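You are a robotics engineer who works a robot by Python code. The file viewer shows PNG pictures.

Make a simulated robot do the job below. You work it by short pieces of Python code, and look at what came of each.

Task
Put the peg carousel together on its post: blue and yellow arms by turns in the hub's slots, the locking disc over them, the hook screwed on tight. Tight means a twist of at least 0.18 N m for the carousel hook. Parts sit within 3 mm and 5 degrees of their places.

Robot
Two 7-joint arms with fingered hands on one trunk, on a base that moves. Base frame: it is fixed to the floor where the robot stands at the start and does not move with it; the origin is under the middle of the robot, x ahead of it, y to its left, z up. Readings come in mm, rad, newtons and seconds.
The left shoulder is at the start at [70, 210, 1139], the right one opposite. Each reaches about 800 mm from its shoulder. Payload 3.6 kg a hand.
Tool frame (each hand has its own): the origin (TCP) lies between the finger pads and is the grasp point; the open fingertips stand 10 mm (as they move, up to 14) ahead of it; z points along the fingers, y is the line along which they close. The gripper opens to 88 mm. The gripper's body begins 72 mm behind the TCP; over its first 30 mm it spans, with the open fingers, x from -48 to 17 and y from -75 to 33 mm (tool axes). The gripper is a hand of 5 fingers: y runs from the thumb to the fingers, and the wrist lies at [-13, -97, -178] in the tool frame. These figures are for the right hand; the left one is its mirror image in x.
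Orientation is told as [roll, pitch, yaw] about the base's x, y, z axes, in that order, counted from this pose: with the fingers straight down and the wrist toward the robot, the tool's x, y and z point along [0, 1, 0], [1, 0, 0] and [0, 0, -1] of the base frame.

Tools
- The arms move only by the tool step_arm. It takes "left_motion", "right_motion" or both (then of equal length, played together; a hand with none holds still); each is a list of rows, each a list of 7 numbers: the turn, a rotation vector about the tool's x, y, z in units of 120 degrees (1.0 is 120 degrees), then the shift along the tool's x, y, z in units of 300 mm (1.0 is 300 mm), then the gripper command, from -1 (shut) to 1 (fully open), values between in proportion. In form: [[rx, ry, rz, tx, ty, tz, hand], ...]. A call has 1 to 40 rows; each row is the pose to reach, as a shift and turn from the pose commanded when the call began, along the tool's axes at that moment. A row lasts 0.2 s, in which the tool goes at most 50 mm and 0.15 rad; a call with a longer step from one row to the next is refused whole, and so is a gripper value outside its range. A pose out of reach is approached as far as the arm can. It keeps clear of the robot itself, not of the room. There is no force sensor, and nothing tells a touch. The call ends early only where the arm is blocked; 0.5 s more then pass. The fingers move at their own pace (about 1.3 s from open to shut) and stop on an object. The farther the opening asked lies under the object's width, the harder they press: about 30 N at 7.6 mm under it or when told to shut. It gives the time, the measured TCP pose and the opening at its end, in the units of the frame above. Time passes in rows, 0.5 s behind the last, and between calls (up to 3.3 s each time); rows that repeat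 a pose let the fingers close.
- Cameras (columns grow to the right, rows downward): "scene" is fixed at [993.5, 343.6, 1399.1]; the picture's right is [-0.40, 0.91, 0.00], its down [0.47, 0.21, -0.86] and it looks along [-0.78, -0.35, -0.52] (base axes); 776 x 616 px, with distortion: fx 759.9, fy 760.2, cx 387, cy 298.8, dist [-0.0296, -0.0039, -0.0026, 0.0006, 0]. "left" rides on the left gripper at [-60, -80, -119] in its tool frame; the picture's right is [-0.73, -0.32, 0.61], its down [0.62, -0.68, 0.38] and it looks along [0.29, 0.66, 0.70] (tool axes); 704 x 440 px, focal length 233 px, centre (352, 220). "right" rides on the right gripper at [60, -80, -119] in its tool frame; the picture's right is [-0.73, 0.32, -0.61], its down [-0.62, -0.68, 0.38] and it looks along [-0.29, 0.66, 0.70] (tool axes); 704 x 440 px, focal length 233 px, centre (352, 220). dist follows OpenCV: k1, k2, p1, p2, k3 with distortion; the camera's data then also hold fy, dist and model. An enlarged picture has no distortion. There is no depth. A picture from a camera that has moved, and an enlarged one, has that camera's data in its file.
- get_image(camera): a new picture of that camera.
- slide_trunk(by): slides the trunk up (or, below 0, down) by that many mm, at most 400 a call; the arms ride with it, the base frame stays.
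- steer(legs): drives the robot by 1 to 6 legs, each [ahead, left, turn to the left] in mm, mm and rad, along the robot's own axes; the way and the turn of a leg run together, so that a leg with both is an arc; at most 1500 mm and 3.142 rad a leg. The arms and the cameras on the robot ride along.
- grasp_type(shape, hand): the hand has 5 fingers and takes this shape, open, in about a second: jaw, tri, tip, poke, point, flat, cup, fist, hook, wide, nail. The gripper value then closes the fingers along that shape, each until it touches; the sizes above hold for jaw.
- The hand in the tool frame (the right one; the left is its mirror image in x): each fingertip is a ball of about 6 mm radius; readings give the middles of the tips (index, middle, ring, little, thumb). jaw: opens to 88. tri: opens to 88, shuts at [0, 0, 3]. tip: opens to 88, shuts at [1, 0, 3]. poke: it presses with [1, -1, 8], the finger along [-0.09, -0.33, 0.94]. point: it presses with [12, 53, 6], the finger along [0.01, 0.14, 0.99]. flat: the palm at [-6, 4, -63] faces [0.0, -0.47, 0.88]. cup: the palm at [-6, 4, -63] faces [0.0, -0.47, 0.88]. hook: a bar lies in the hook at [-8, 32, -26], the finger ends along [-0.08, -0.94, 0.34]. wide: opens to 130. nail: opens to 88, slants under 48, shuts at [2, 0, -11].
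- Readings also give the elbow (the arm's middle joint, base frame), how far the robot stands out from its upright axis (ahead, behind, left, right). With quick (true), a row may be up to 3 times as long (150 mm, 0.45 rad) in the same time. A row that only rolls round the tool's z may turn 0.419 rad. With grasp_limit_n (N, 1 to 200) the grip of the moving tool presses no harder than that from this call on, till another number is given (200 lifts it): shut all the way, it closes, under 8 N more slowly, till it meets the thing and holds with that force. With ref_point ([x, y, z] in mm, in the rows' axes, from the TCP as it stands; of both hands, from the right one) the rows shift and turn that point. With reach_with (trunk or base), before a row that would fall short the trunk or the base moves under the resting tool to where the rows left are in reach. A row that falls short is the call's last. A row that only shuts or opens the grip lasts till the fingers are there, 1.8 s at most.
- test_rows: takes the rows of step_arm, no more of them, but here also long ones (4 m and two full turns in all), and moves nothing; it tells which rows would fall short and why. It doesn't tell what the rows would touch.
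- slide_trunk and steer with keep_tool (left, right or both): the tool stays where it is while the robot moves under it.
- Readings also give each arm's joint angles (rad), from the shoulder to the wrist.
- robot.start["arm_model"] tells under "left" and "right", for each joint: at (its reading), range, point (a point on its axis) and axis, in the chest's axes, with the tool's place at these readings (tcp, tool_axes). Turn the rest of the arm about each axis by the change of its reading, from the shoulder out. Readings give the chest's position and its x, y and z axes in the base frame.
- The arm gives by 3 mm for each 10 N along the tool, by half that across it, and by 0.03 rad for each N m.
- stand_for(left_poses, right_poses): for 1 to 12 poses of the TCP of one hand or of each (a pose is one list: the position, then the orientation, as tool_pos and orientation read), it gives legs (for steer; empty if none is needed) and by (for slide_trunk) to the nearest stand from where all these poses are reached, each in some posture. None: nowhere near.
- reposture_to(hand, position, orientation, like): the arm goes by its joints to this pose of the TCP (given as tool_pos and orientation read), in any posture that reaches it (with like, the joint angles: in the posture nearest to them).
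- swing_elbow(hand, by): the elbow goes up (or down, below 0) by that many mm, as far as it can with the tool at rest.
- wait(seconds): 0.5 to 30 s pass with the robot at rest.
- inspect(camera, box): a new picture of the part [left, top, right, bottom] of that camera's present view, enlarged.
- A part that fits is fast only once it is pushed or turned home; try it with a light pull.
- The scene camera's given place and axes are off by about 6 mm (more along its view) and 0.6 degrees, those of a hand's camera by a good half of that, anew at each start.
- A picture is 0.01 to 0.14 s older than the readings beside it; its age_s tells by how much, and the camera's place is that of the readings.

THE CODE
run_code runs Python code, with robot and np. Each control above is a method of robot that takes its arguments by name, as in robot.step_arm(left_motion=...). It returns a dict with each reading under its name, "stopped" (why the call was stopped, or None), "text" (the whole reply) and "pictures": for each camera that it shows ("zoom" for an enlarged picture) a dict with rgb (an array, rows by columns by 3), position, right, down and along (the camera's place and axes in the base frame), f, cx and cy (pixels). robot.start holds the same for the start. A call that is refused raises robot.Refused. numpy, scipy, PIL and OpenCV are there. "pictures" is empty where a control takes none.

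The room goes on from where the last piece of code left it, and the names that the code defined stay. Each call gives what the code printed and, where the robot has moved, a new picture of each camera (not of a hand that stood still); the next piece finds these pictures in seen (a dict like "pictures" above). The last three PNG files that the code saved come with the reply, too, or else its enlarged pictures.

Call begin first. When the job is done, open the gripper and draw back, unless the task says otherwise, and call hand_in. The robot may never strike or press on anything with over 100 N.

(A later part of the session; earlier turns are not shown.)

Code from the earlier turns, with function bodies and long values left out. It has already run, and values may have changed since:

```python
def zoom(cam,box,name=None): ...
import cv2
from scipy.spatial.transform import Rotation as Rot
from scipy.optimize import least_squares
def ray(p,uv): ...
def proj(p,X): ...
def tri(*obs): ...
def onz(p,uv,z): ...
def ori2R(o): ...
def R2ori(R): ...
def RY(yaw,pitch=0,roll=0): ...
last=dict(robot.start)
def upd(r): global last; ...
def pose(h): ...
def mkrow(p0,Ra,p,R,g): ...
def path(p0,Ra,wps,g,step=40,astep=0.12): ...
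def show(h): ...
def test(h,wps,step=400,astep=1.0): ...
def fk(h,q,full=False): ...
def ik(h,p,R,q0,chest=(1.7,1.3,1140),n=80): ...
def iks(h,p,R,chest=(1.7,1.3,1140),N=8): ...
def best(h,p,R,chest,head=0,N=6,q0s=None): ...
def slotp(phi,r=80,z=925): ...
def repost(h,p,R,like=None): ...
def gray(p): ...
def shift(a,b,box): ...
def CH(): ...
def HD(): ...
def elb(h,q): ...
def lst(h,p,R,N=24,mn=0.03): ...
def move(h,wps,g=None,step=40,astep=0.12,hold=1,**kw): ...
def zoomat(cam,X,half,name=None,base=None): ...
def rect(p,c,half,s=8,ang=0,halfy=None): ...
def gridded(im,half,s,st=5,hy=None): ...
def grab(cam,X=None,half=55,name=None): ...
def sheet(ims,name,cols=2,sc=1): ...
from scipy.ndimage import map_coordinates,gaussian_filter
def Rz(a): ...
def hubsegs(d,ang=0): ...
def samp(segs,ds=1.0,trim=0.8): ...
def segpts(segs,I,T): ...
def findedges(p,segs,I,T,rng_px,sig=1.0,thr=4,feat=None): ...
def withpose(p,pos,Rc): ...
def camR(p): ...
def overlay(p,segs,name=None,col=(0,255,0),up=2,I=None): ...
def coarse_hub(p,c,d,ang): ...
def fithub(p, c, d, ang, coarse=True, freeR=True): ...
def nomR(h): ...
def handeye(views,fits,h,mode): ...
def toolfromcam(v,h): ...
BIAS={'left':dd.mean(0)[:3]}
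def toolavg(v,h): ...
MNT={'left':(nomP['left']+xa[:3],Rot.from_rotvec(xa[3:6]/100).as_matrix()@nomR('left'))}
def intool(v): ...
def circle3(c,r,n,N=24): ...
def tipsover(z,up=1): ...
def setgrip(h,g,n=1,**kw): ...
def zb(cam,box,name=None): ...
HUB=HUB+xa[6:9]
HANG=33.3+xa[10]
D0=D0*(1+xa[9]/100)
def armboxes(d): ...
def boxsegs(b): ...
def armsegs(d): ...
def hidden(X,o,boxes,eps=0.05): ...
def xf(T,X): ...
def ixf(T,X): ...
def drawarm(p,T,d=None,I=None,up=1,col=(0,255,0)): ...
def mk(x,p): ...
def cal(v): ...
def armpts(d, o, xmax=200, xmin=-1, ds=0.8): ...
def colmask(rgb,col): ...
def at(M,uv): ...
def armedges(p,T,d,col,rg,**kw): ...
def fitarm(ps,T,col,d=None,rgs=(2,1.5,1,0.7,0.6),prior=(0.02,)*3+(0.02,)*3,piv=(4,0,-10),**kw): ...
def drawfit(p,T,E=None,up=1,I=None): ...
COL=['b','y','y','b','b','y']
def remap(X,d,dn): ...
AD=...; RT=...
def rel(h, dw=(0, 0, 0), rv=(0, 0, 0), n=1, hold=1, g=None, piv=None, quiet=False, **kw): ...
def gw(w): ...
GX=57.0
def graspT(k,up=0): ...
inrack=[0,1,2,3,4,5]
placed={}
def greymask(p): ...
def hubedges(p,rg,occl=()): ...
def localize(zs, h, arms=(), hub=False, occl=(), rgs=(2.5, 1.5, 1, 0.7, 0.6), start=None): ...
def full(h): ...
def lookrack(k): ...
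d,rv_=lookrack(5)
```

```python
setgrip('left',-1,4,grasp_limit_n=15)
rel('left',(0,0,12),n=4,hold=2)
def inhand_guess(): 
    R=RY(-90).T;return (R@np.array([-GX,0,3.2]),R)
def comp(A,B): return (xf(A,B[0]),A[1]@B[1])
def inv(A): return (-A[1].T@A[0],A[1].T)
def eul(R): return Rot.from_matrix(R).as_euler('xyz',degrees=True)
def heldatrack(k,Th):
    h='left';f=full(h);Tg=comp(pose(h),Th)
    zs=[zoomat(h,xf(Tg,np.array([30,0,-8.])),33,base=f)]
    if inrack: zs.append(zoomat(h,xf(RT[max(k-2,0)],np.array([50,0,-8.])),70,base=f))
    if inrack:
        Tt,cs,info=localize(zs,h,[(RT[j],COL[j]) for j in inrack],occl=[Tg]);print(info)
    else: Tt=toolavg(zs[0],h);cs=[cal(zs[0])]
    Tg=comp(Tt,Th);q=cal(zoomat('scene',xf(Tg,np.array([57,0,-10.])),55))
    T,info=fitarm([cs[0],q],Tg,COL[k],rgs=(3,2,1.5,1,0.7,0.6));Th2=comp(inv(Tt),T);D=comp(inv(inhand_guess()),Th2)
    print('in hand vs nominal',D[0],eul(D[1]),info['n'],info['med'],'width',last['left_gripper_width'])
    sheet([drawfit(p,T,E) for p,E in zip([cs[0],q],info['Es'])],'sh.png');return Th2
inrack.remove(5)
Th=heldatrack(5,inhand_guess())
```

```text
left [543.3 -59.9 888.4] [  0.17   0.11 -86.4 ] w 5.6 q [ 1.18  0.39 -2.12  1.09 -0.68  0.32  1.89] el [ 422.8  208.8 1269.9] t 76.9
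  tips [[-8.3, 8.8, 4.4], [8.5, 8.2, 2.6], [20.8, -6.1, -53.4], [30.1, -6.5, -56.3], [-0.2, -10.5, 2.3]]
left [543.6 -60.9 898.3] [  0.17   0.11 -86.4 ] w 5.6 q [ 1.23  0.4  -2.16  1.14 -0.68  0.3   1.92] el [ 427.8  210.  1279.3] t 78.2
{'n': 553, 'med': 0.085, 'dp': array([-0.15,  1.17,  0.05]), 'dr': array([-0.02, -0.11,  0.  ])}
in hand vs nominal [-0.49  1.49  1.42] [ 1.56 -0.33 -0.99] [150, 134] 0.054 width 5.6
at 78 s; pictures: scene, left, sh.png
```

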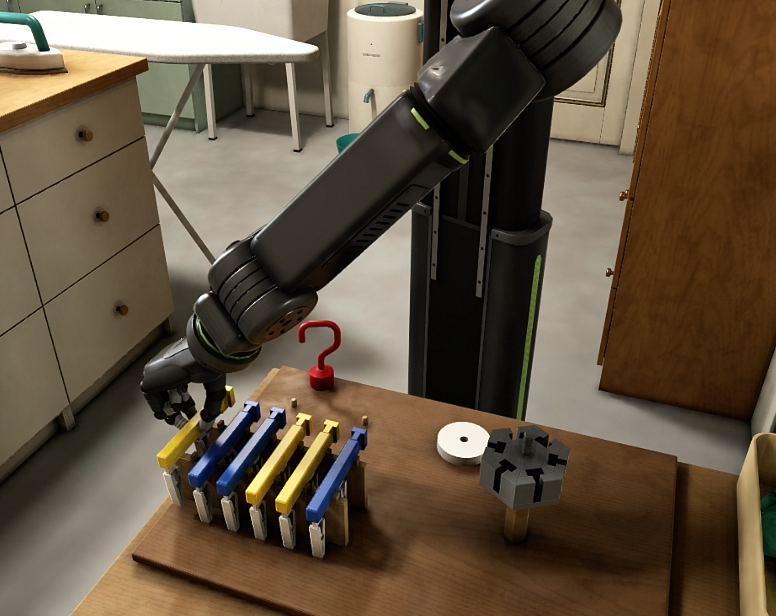

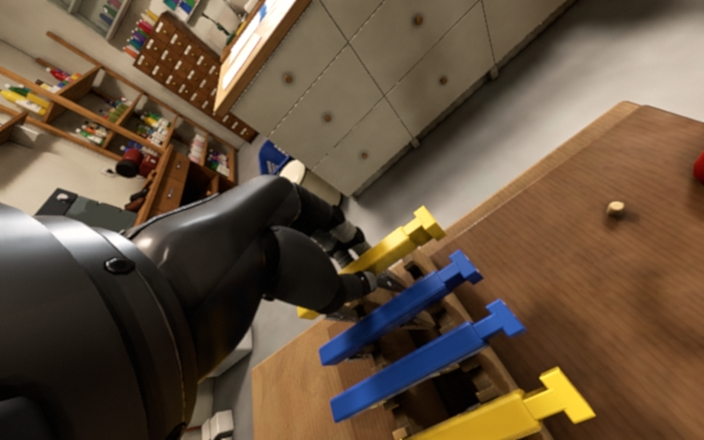

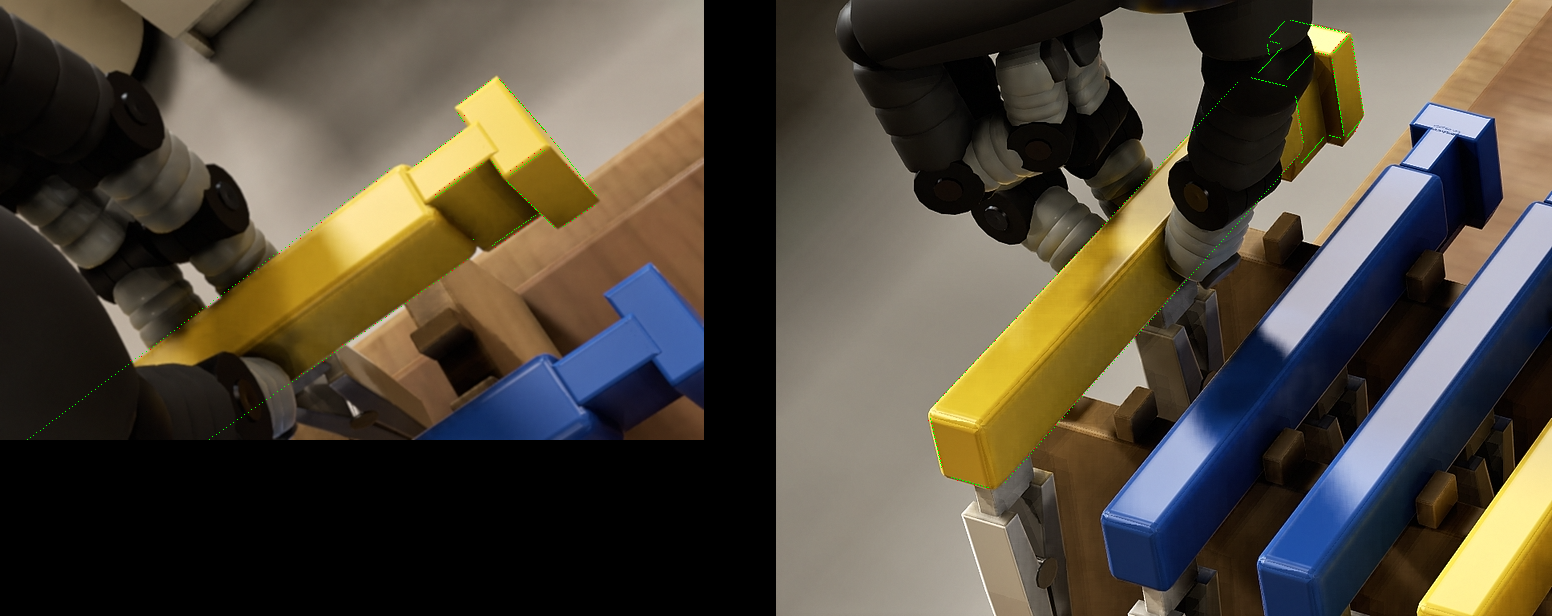

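```python
rel('left',(0,0,60),n=6,hold=0,quiet=True)
move('left',[((560,-40,1010),RY(-86)),((590,150,1010),RY(-100))],step=25,astep=0.08)
PO=(360,0,1030);RO=RY(30)
for m,q in lst('right',PO,RO,20): print(round(m,2),q,elb('right',q))
```

```text
left [ 589.5  148.3 1010.1] [  0.17  -0.17 -99.98] w 4.6 q [ 1.4   0.92 -2.02  1.24 -0.67  0.87  1.48] el [ 394.4  355.1 1344.4] t 83.2
0.37 [ 1.5   0.09 -2.19  2.09  0.42 -1.04  1.71] [ 327.81 -307.04 1357.13]
0.14 [ 1.5   0.1  -2.19  2.09 -2.72  1.04 -1.43] [ 327.38 -307.91 1355.73]
0.03 [-0.32 -0.37 -0.59  2.09 -0.23 -1.38 -0.46] [   4.18  -84.38 1120.3 ]
at 83 s; pictures: scene, left
```

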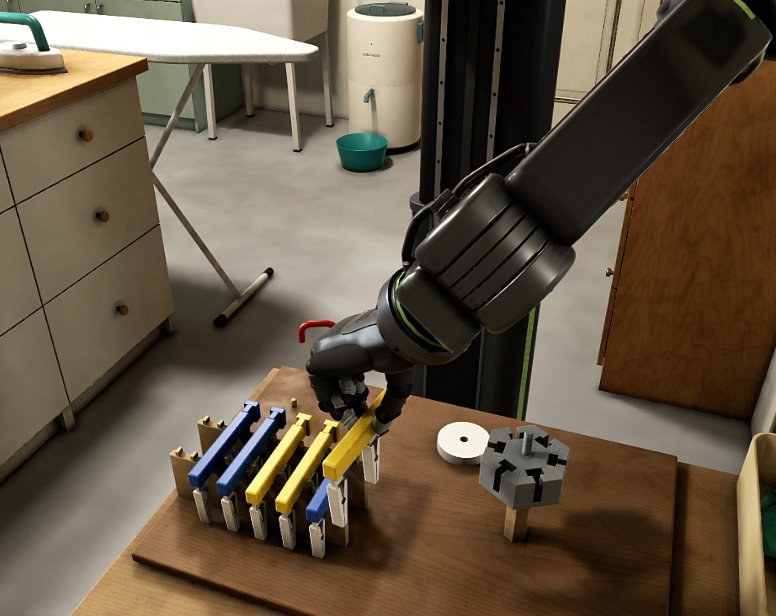

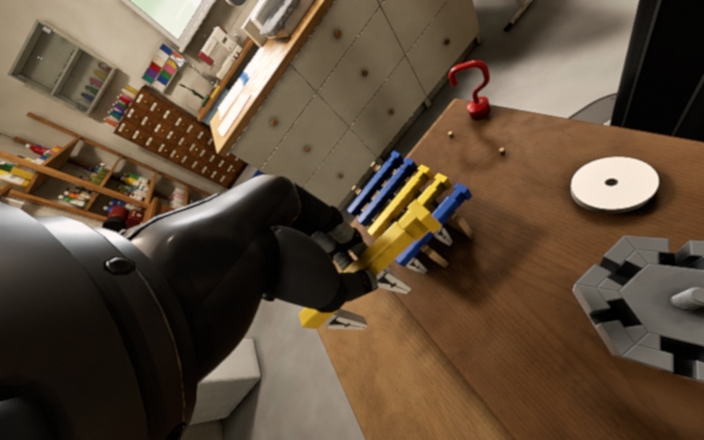

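```python
print(last['left_fingertips'])
upd(robot.grasp_type(shape='fist',hand='right'))
repost('right',(340,-60,1120),RO,[1.5,0.09,-2.19,2.09,0.42,-1.04,1.71])
move('right',[(PO,RO)],hold=3)
print(last['left_gripper_width'],last['left_fingertips'])
fr=full('right');zr=zoomat('right',HUB,45,base=fr);fz=fithub(zr,HUB,D0,HANG)
print(fz['position']-zr['position'],np.degrees(Rot.from_matrix(camR(fz)@camR(zr).T).as_rotvec()),fz['rms'])
BIAS['right']=np.zeros(3);pt,Rt=toolavg(zr,'right');MNT['right']=(Rt.T@(fz['position']-pt),Rt.T@camR(fz));print(MNT['right'][0])
f=full('left');Tg=comp(pose('left'),Th);zl=zoomat('left',xf(Tg,np.array([30,0,-8.])),33,base=f)
q=cal(zoomat('scene',xf(Tg,np.array([57,0,-15.])),55));q2=cal(zoomat('right',xf(Tg,np.array([57,0,-15.])),55,base=fr))
Tt=toolavg(zl,'left');T,info=fitarm([cal(zl),q],comp(Tt,Th),'y',rgs=(4,3,2,1.5,1,0.7,0.6));D=comp(inv(inhand_guess()),comp(inv(Tt),T));print(D[0],eul(D[1]),info['n'],info['med'])
sheet([drawfit(cal(zl),T),drawfit(q,T),drawfit(q2,T),overlay(fz,hubsegs(D0,HANG)+HUB,up=1)],'sh.png')
```

```text
[[-5.6, 10.2, 3.6], [7.5, 9.3, 3.7], [21.1, -4.3, -55.2], [30.5, -5.4, -58.8], [-1.1, -10.3, 2.9]]
right [ 341.2  -58.7 1120.6] [ 0.06 -0.11 29.97] w 0.0 q [ 1.65  0.41 -2.02  2.43  0.6  -1.13  1.53] el [ 288.9 -393.9 1398.5] t 88.2
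right [ 359.6   -2.1 1031.8] [ 0.11  0.11 30.08] w 0.0 q [ 1.36  0.21 -2.05  2.12  0.42 -1.13  1.51] el [ 309.4 -335.1 1310.6] t 90.4
  off by [ 0.4  2.1 -1.8] 
4.5 [[-6.9, 9.0, 4.7], [7.8, 9.3, 2.8], [21.1, -4.3, -55.2], [30.5, -5.4, -58.8], [-1.1, -10.0, 3.9]]
[ 7.82 -2.1  -1.62] [ 0.09  0.53 -0.25] 0.11300270111672542
[  55.4   -73.87 -116.25]
[-0.63  0.87  1.85] [ 1.69  0.25 -0.08] [119, 121] 0.067
at 90 s; pictures: scene, right, sh.png
```

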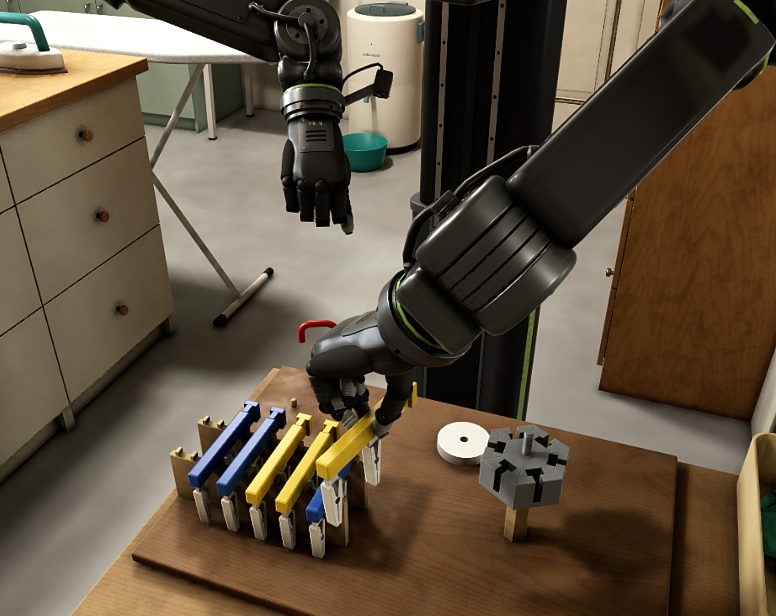

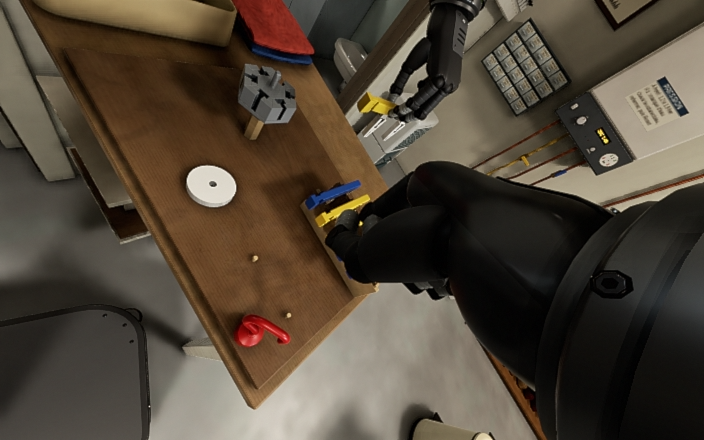

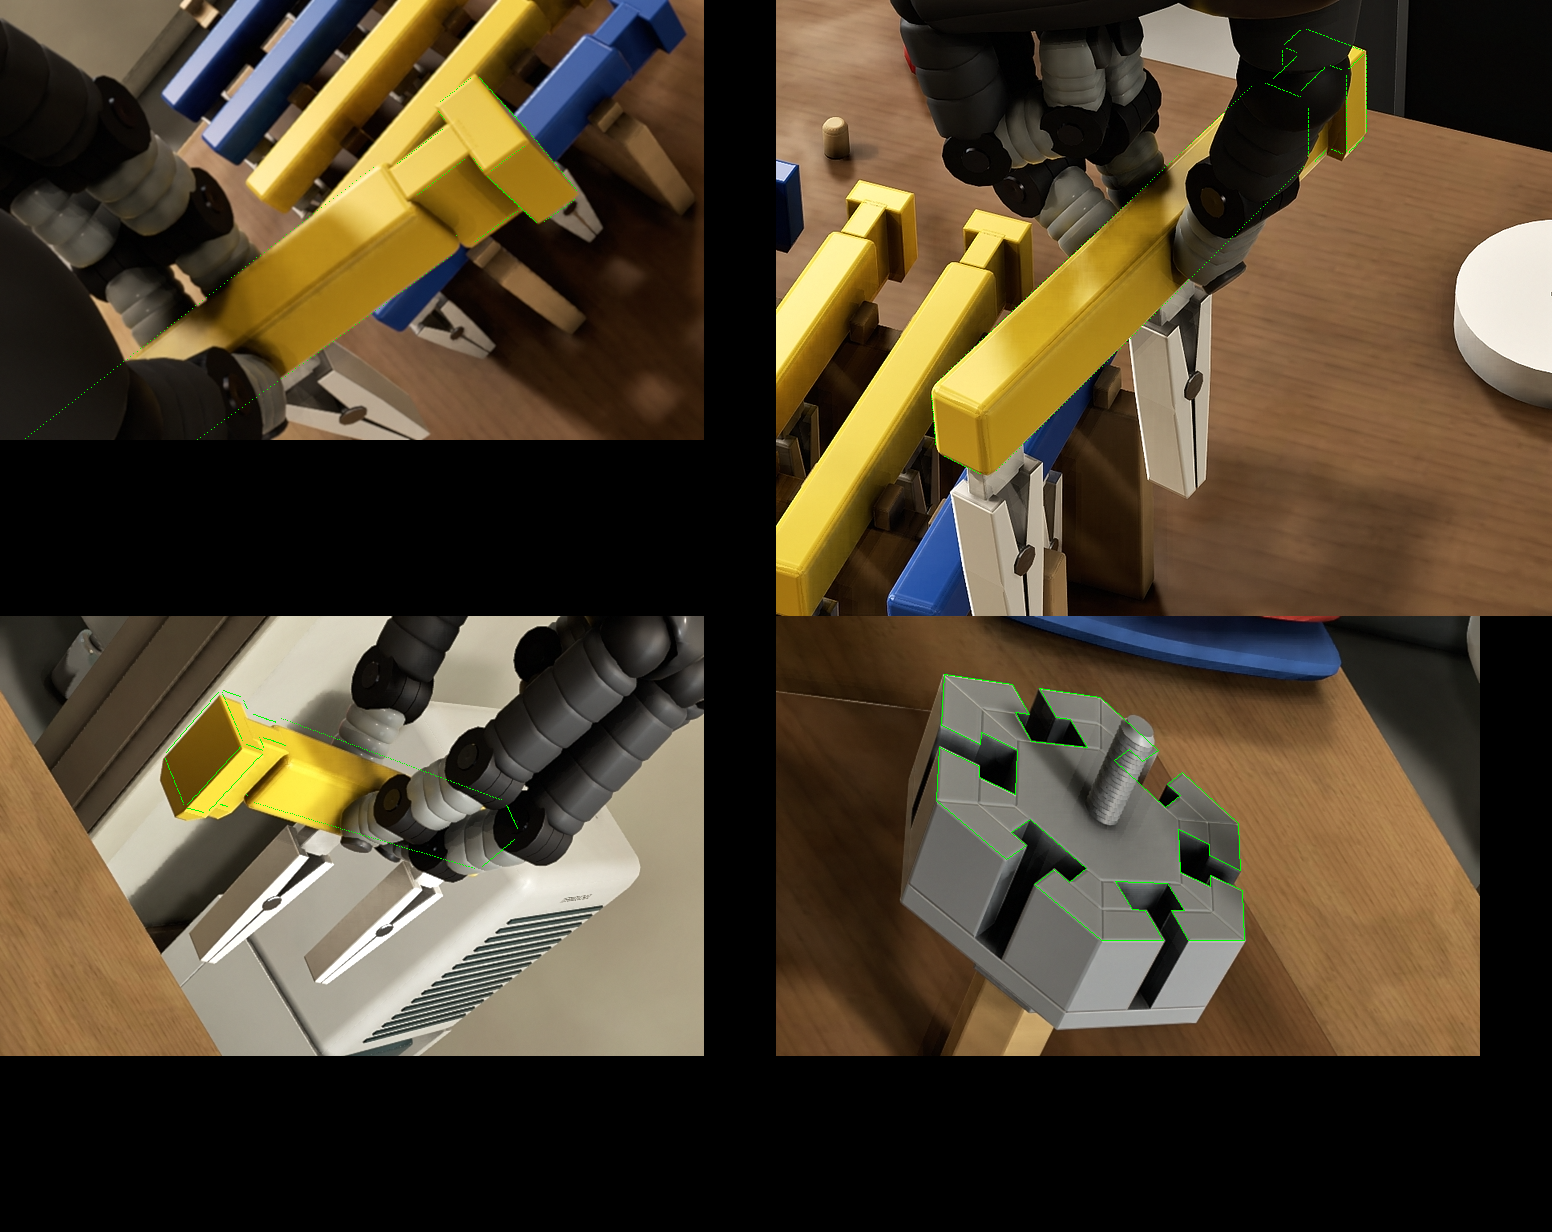

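```python
Th=comp(inv(Tt),T)
RS=19.75
def slotT(phi,gap,dr=0): return (HUB+Rz(phi)@[RS+dr,0,20+gap],Rz(phi))
def toolfor(Ta,Th): return comp(Ta,inv(Th))
def measure(phi,col,Th,use=('left','right','scene'),rgs=(4,2.5,1.5,1,0.7,0.6),img=True,Tg=None):
    h='left';f=full(h);arms=[(T_,c_) for T_,c_ in placed.values()]
    Tg0=Tg or comp(pose(h),Th);tx=xf(Tg0,np.array([10,0,-15.]))
    zs=[zoomat(h,(tx+HUB)/2,42,base=f),zoomat(h,xf(Tg0,np.array([22,0,-10.])),30,base=f)]
    Tt,cs,info=localize(zs[:1],h,arms,hub=True,occl=[Tg0]);print(' L',info)
    cs=[withpose(z,cs[0]['position'],camR(cs[0])) for z in zs]
    Tg=Tg or comp(Tt,Th);ps=[cs[1]];shown=[cs[0]]
    if 'right' in use:
        fr=full('right');zr=[zoomat('right',(tx+HUB)/2,40,base=fr)]
        _,cr,info=localize(zr,'right',arms,hub=True,occl=[Tg],rgs=(3,2,1.2,0.8,0.6));print(' R',info);ps.append(cr[0])
    if 'scene' in use:
        ps.append(cal(zoomat('scene',xf(Tg,np.array([45,0,-15.])),52)))
    T,info=fitarm(ps,Tg,col,rgs=rgs)
    Sx=slotT(phi,0);D=comp(inv(Sx),T);b=xf(D,np.array([3.6,0,-20.]))-[3.6,0,-20]
    Th2=comp(inv(Tt),T);Dh=comp(inv(inhand_guess()),Th2)
    print(' foot (radial,tang,gap)',b,'rpy',eul(D[1]),info['n'],info['med'],'| in hand',Dh[0],eul(Dh[1]),'w',last['left_gripper_width'])
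    if img:
        ims=[]
        for p,E in zip(ps,info['Es']):
            I=overlay(p,hubsegs(D0,HANG)+HUB,up=1,col=(0,255,255));ims.append(drawfit(p,T,E,I=I))
        ims.append(overlay(cs[0],hubsegs(D0,HANG)+HUB,up=1,col=(0,255,255)))
        sheet(ims,'sh.png')
    return T,Th2,b,D
PH=[HANG+60*k for k in range(-3,3)];print(PH)
phi=HANG-60
move('left',[toolfor(slotT(phi,50,25),Th),toolfor(slotT(phi,15),Th)],step=15,astep=0.06,hold=4)
T,Th,b,D=measure(phi,'y',Th)
```

```text
[np.float64(-146.3680516653827), np.float64(-86.3680516653827), np.float64(-26.368051665382694), np.float64(33.631948334617306), np.float64(93.6319483346173), np.float64(153.6319483346173)]
left [548.6 213.6 951.9] [   0.     -1.55 -116.08] w 4.7 q [ 1.24  0.95 -1.97  1.11 -0.65  1.07  1.07] el [ 378.4  363.  1311.1] t 93.8
  off by [-0.51  2.45 -0.76] 
 L {'n': 330, 'med': 0.06, 'dp': array([-0.39,  0.11, -0.36]), 'dr': array([-0.03,  0.02, -0.06])}
 R {'n': 361, 'med': 0.082, 'dp': array([0.12, 0.13, 0.1 ]), 'dr': array([-0.01, -0.02,  0.01])}
 foot (radial,tang,gap) [ 1.24 -2.65 14.72] rpy [0.52 0.13 1.4 ] [139, 159, 125] 0.072 | in hand [-0.19 -0.79  1.02] [2.05 0.1  1.2 ] w 4.7
at 94 s; pictures: scene, left, sh.png
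```

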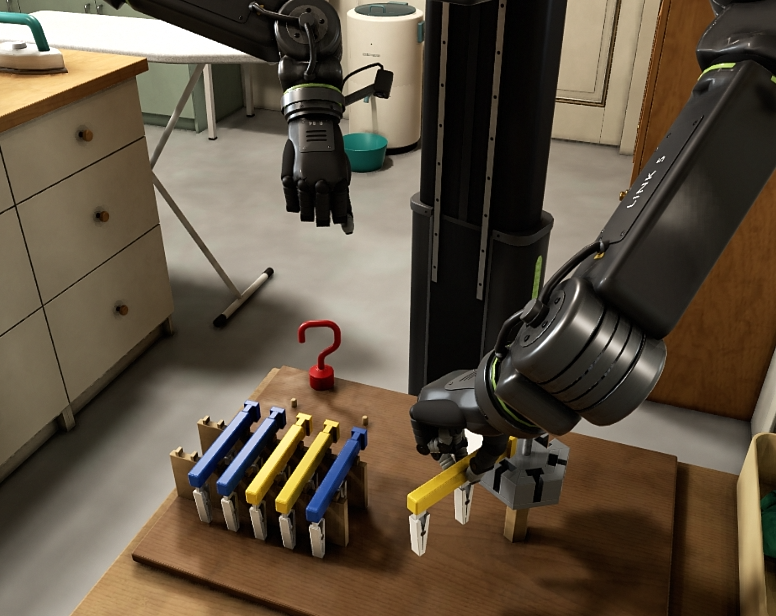

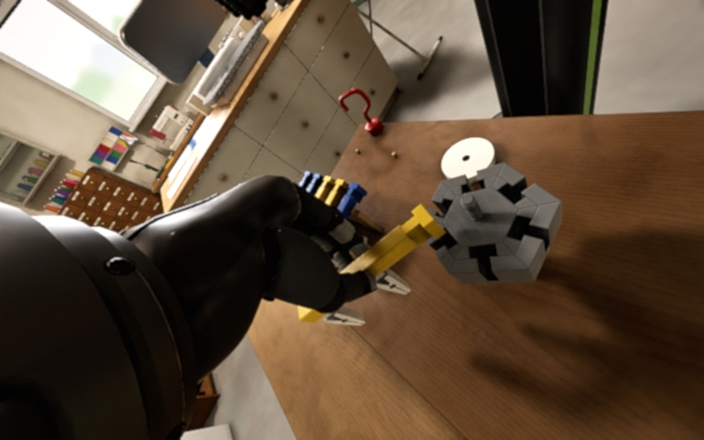

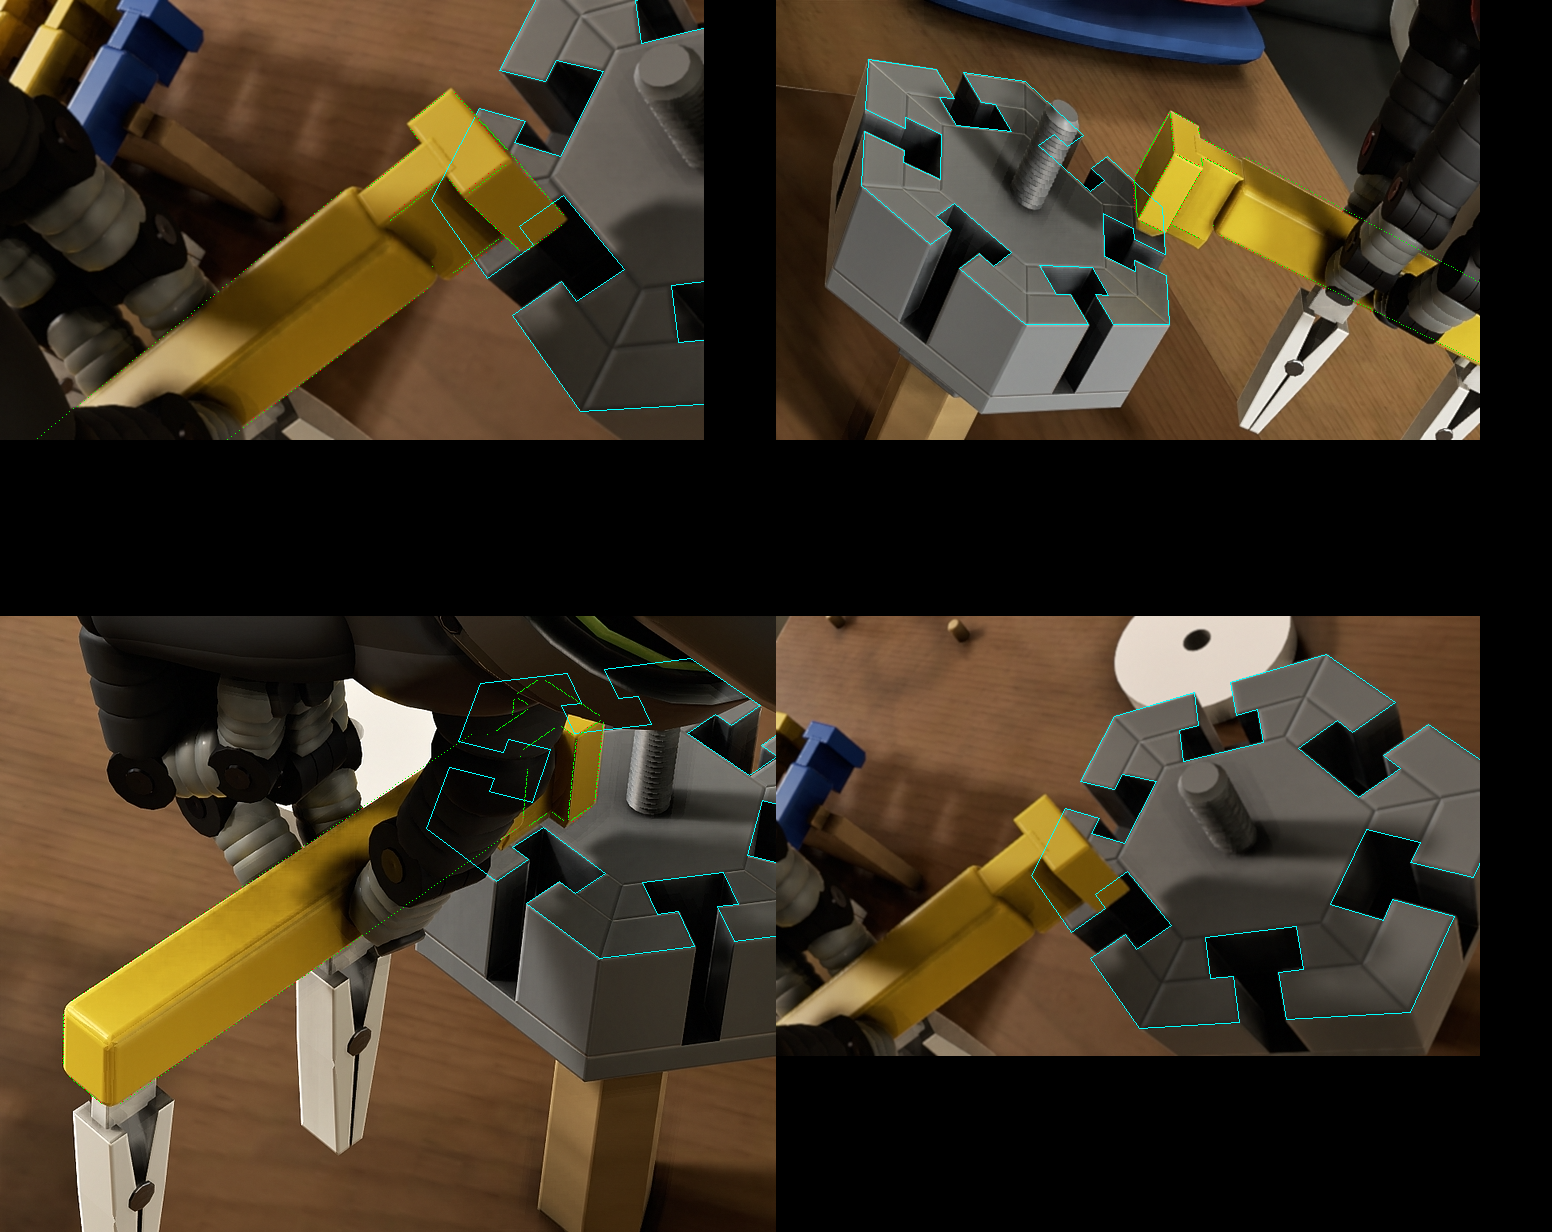

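```python
FOOT=np.array([3.6,0,-20.])
def correct(T,phi,gap,rot=True,n=None,hold=3,gain=1.0):
    Tt=slotT(phi,gap);f0=xf(T,FOOT);dw=xf(Tt,FOOT)-f0;dw[:2]*=gain
    rv=np.degrees(Rot.from_matrix(Tt[1]@T[1].T).as_rotvec()) if rot else np.zeros(3)
    n=n or max(1,int(np.ceil(max(np.linalg.norm(dw)/4,np.linalg.norm(rv)/2))))
    rel('left',dw,rv,n=n,hold=hold,piv=f0,quiet=True)
correct(T,phi,5);T,Th,b,D=measure(phi,'y',Th,img=False)
correct(T,phi,2);T,Th,b,D=measure(phi,'y',Th,img=False)
upd(robot.wait(seconds=1));T,Th,b,D=measure(phi,'y',Th)
```

```text
L {'n': 287, 'med': 0.058, 'dp': array([-0.98, -0.24, -0.66]), 'dr': array([-0.05,  0.03, -0.06])}
 R {'n': 325, 'med': 0.089, 'dp': array([0.27, 0.02, 0.1 ]), 'dr': array([-0.  , -0.01,  0.03])}
 foot (radial,tang,gap) [-0.23  0.42  5.26] rpy [ 0.12  0.13 -1.47] [123, 163, 117] 0.069 | in hand [0.07 0.21 1.07] [2.15 0.3  0.05] w 4.7
 L {'n': 290, 'med': 0.068, 'dp': array([-0.59, -0.41,  0.14]), 'dr': array([-0.  ,  0.04, -0.05])}
 R {'n': 305, 'med': 0.091, 'dp': array([0.17, 0.37, 0.12]), 'dr': array([-0.02, -0.01,  0.02])}
 foot (radial,tang,gap) [-0.42  0.68  1.78] rpy [-0.75 -0.01 -0.14] [126, 155, 119] 0.073 | in hand [0.08 0.2  0.91] [ 1.66  0.44 -0.11] w 4.7
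 L {'n': 300, 'med': 0.059, 'dp': array([-0.63, -0.74, -0.16]), 'dr': array([-0.04,  0.03, -0.06])}
 R {'n': 313, 'med': 0.088, 'dp': array([0.1 , 0.01, 0.21]), 'dr': array([-0.01, -0.01,  0.02])}
 foot (radial,tang,gap) [-0.24  0.45  1.59] rpy [-0.55 -0.2   0.02] [126, 148, 120] 0.071 | in hand [0.08 0.19 1.04] [1.89 0.27 0.05] w 4.7
at 97 s; pictures: scene, left, sh.png
```

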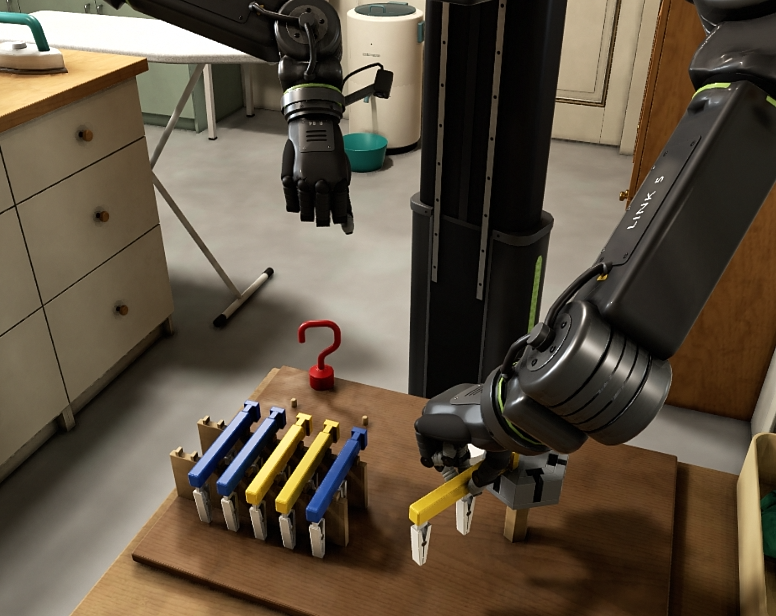

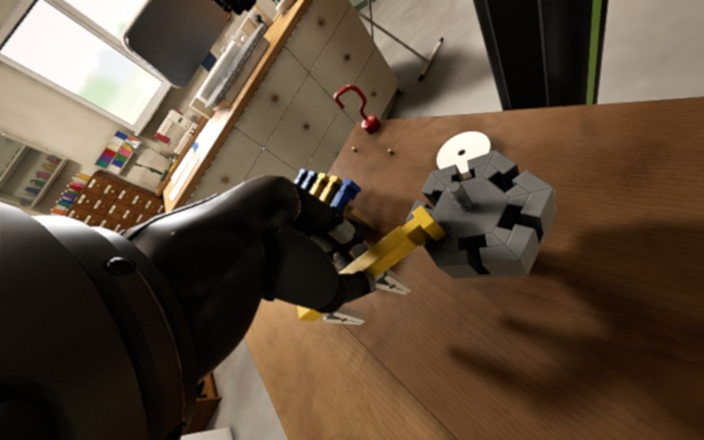

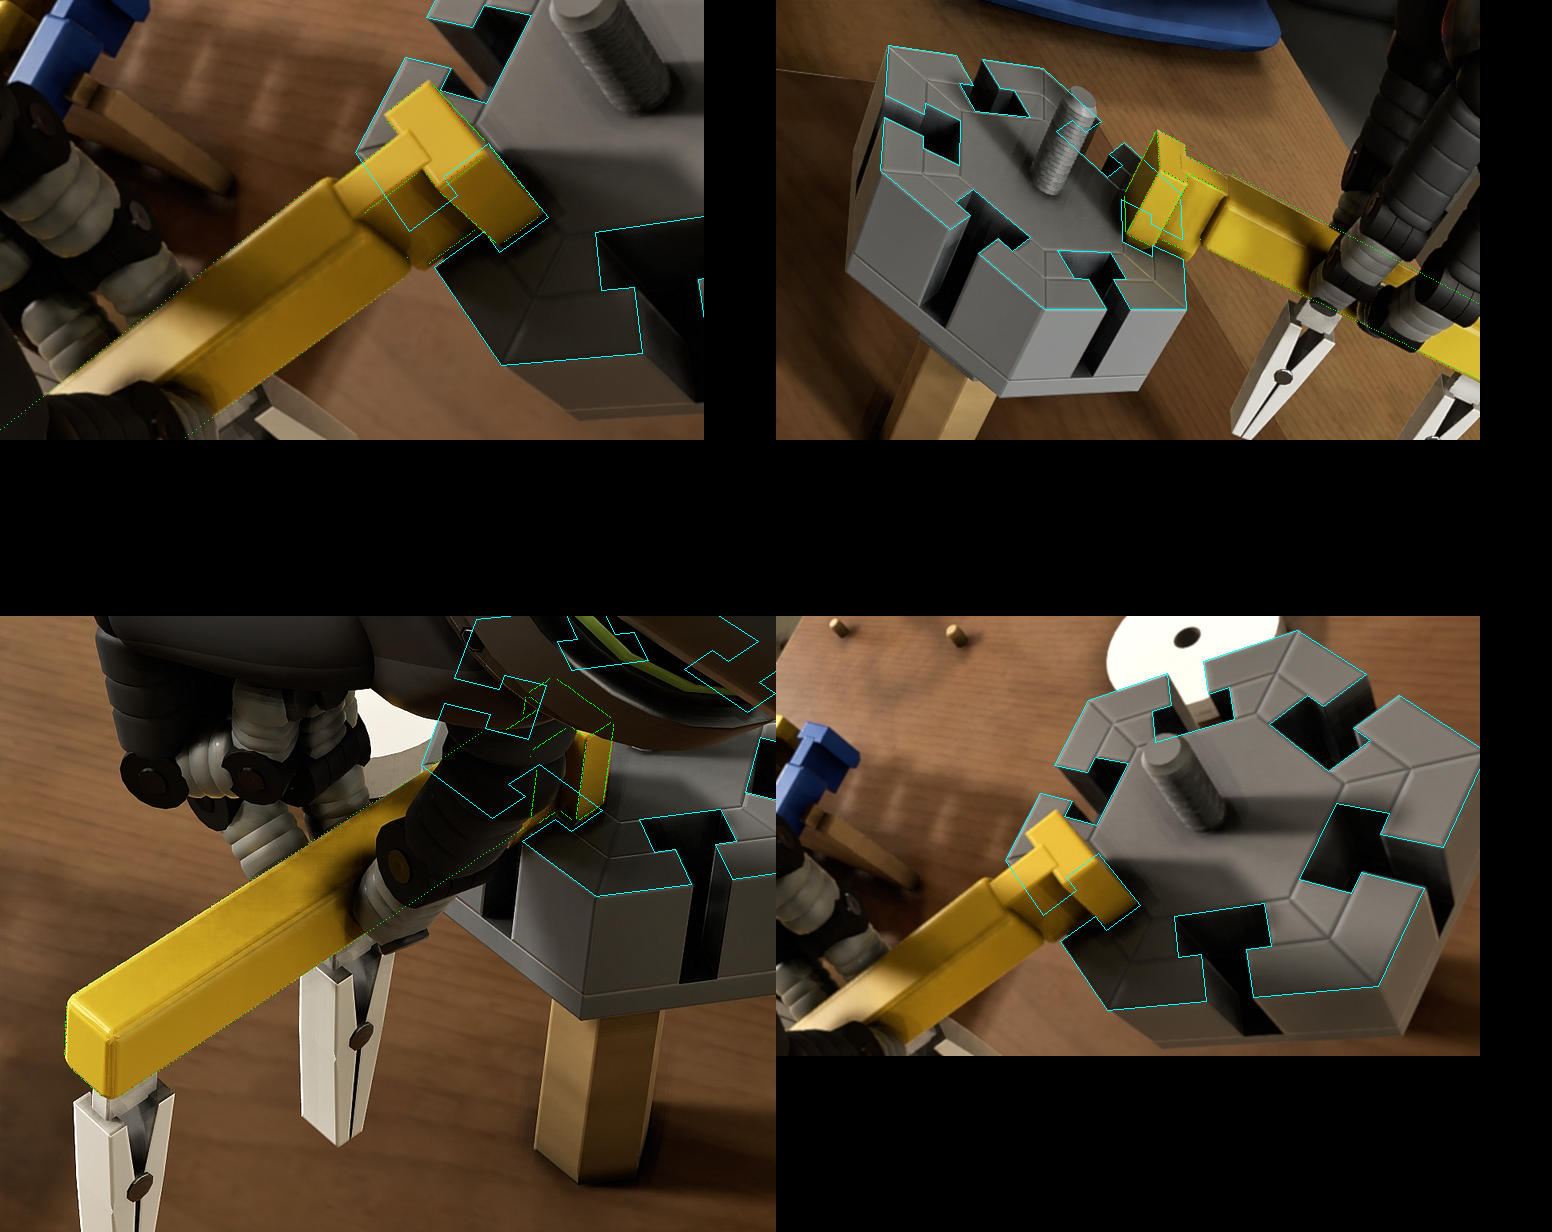

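```python
for it in range(4):
    if max(abs(b[0]),abs(b[1]))<0.22: break
    correct(T,phi,1.0,rot=False,hold=4,gain=0.8);T,Th,b,D=measure(phi,'y',Th,img=False,rgs=(2,1.2,0.8,0.6))
if max(abs(b[0]),abs(b[1]))<0.3:
    rel('left',(0,0,-b[2]-2),n=3,hold=3);T,Th,b,D=measure(phi,'y',Th)
```

```text
L {'n': 287, 'med': 0.055, 'dp': array([ 0.15, -0.67, -0.37]), 'dr': array([-0.05,  0.03, -0.05])}
 R {'n': 307, 'med': 0.087, 'dp': array([0.13, 0.03, 0.19]), 'dr': array([-0.01, -0.01,  0.02])}
 foot (radial,tang,gap) [ 0.19 -0.36  1.37] rpy [-0.35 -0.03 -0.08] [123, 155, 119] 0.072 | in hand [0.1  0.17 1.07] [ 2.07  0.46 -0.06] w 4.7
 L {'n': 287, 'med': 0.056, 'dp': array([ 0.37,  0.17, -0.51]), 'dr': array([-0.02,  0.03, -0.05])}
 R {'n': 310, 'med': 0.086, 'dp': array([0.11, 0.09, 0.17]), 'dr': array([-0.  , -0.01,  0.01])}
 foot (radial,tang,gap) [0.56 0.21 1.07] rpy [-0.18 -0.07 -0.08] [124, 155, 118] 0.075 | in hand [0.09 0.15 1.07] [ 2.32  0.4  -0.05] w 4.7
 L {'n': 170, 'med': 0.157, 'dp': array([-0.1 , -0.31, -0.44]), 'dr': array([-0.01, -0.03, -0.11])}
 R {'n': 201, 'med': 0.16, 'dp': array([ 0.2 ,  0.93, -0.59]), 'dr': array([ 0.05,  0.08, -0.11])}
 foot (radial,tang,gap) [-1.02  3.66  3.51] rpy [-0.75  2.73 -4.22] [112, 153, 116] 0.064 | in hand [0.62 4.14 4.27] [ 1.59  3.41 -4.03] w 4.8
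 L {'n': 283, 'med': 0.063, 'dp': array([-0.87,  0.02, -0.71]), 'dr': array([-0.05,  0.02, -0.04])}
 R {'n': 319, 'med': 0.083, 'dp': array([-0.28,  0.9 , -0.  ]), 'dr': array([ 0.01,  0.05, -0.14])}
 foot (radial,tang,gap) [ 0.01 -0.1   1.23] rpy [-1.11  2.62 -3.22] [110, 142, 112] 0.063 | in hand [0.38 2.87 3.85] [ 1.33  3.27 -3.04] w 4.9
left [547.6 214.1 933.2] [   0.52   -2.35 -116.37] w 4.8 q [ 1.17  0.92 -1.95  1.03 -0.62  1.08  1.  ] el [ 382.5  353.4 1296.1] t 103.1
 L {'n': 142, 'med': 0.141, 'dp': array([ 0.11,  0.31, -0.06]), 'dr': array([0.02, 0.02, 0.09])}
 R {'n': 178, 'med': 0.156, 'dp': array([0.41, 0.07, 0.46]), 'dr': array([-0.07, -0.09,  0.09])}
 foot (radial,tang,gap) [-0.3  -1.4  -0.13] rpy [-0.66  4.21 -1.58] [97, 153, 99] 0.071 | in hand [0.59 1.25 5.37] [ 1.66  4.77 -1.47] w 4.8
at 103 s; pictures: scene, left, sh.png
```

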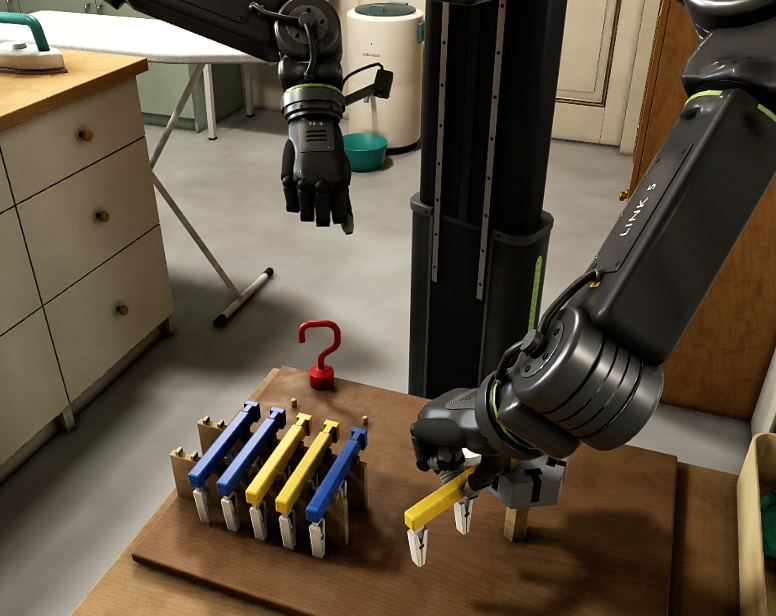

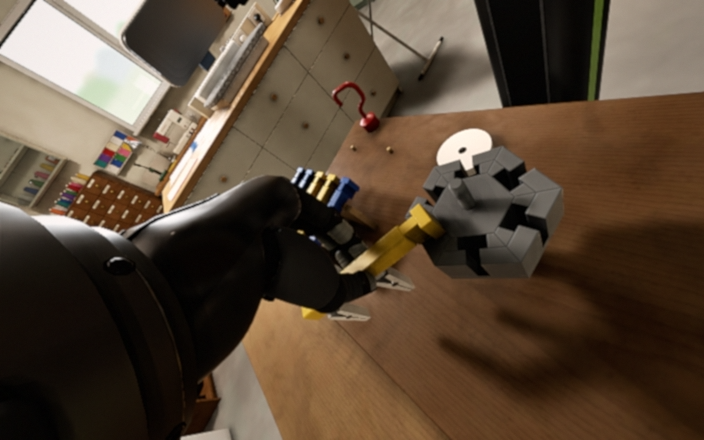

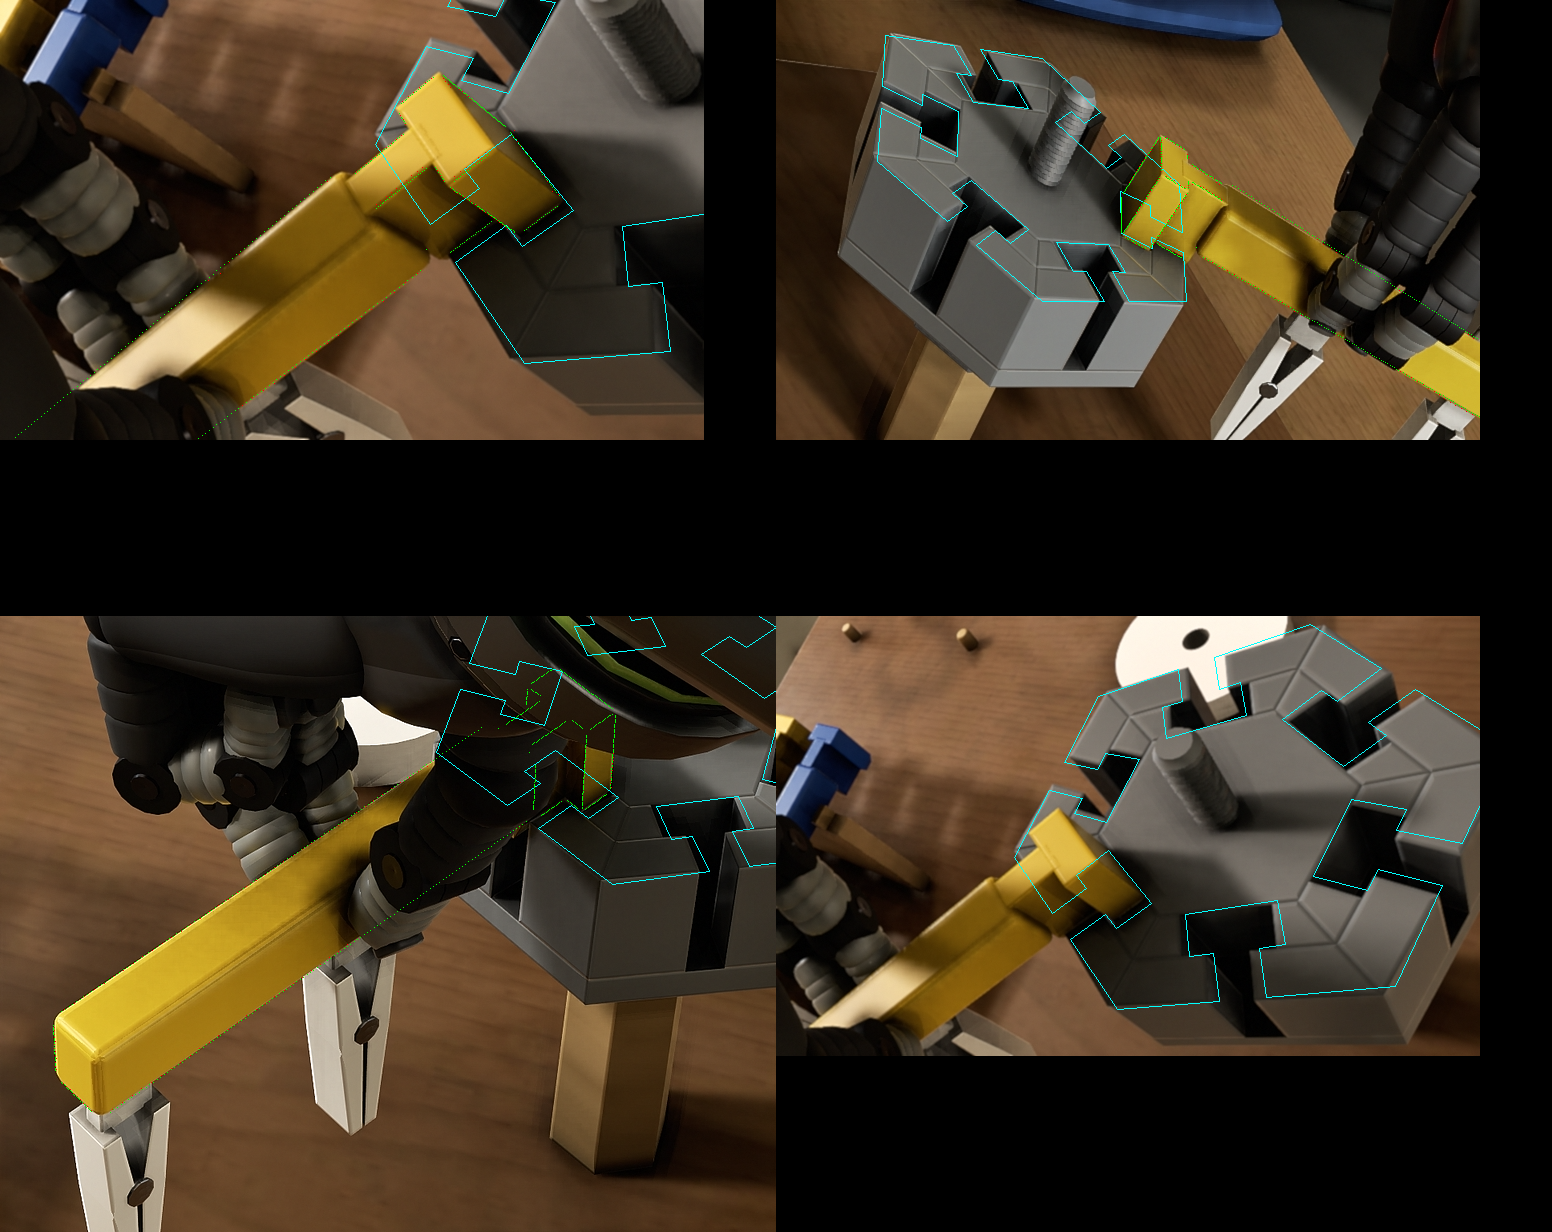

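```python
a=cv2.resize(q2['rgb'][50:250,130:400],None,fx=3,fy=3,interpolation=cv2.INTER_CUBIC)
zr=zoomat('right',HUB+[10,-5,0],20)
sheet([a,cv2.resize(zr['rgb'][80:360,200:580],None,fx=2.15,fy=2.15,interpolation=cv2.INTER_CUBIC)],'sh.png')
def hubangle(p,a0,span=12,occl=(),step=0.25):
    g=gaussian_filter(p['rgb'].astype(float).min(2),1.5);gx=np.gradient(g,axis=1);gy=np.gradient(g,axis=0);out=[]
    As=a0+np.arange(-span,span+.01,step)
    for a in As:
        segs=hubsegs(D0,a)+HUB;I,T=samp(segs);X=segpts(segs,I,T);uv=proj(p,X)-0.5
        d=proj(p,segs[I,1])-proj(p,segs[I,0]);d/=np.linalg.norm(d,axis=1)[:,None]
        v=np.abs(-d[:,1]*map_coordinates(gx,uv.T[::-1],order=1)+d[:,0]*map_coordinates(gy,uv.T[::-1],order=1))
        out.append(np.minimum(v,8).mean())
    out=np.array(out);return As[out.argmax()],out.max()/np.median(out)
zs_=cal(zoomat('scene',HUB,45));zr=cal(zoomat('right',HUB,45));zl=cal(zoomat('left',HUB,45))
print([hubangle(p,HANG) for p in (zs_,zr,zl)],HANG)
```

```text
[(np.float64(30.881948334617306), np.float64(2.050564050418335)), (np.float64(31.131948334617306), np.float64(2.280389717993779)), (np.float64(30.631948334617306), np.float64(2.954034386503563))] 33.631948334617306
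at 103 s; pictures: sh.png
```

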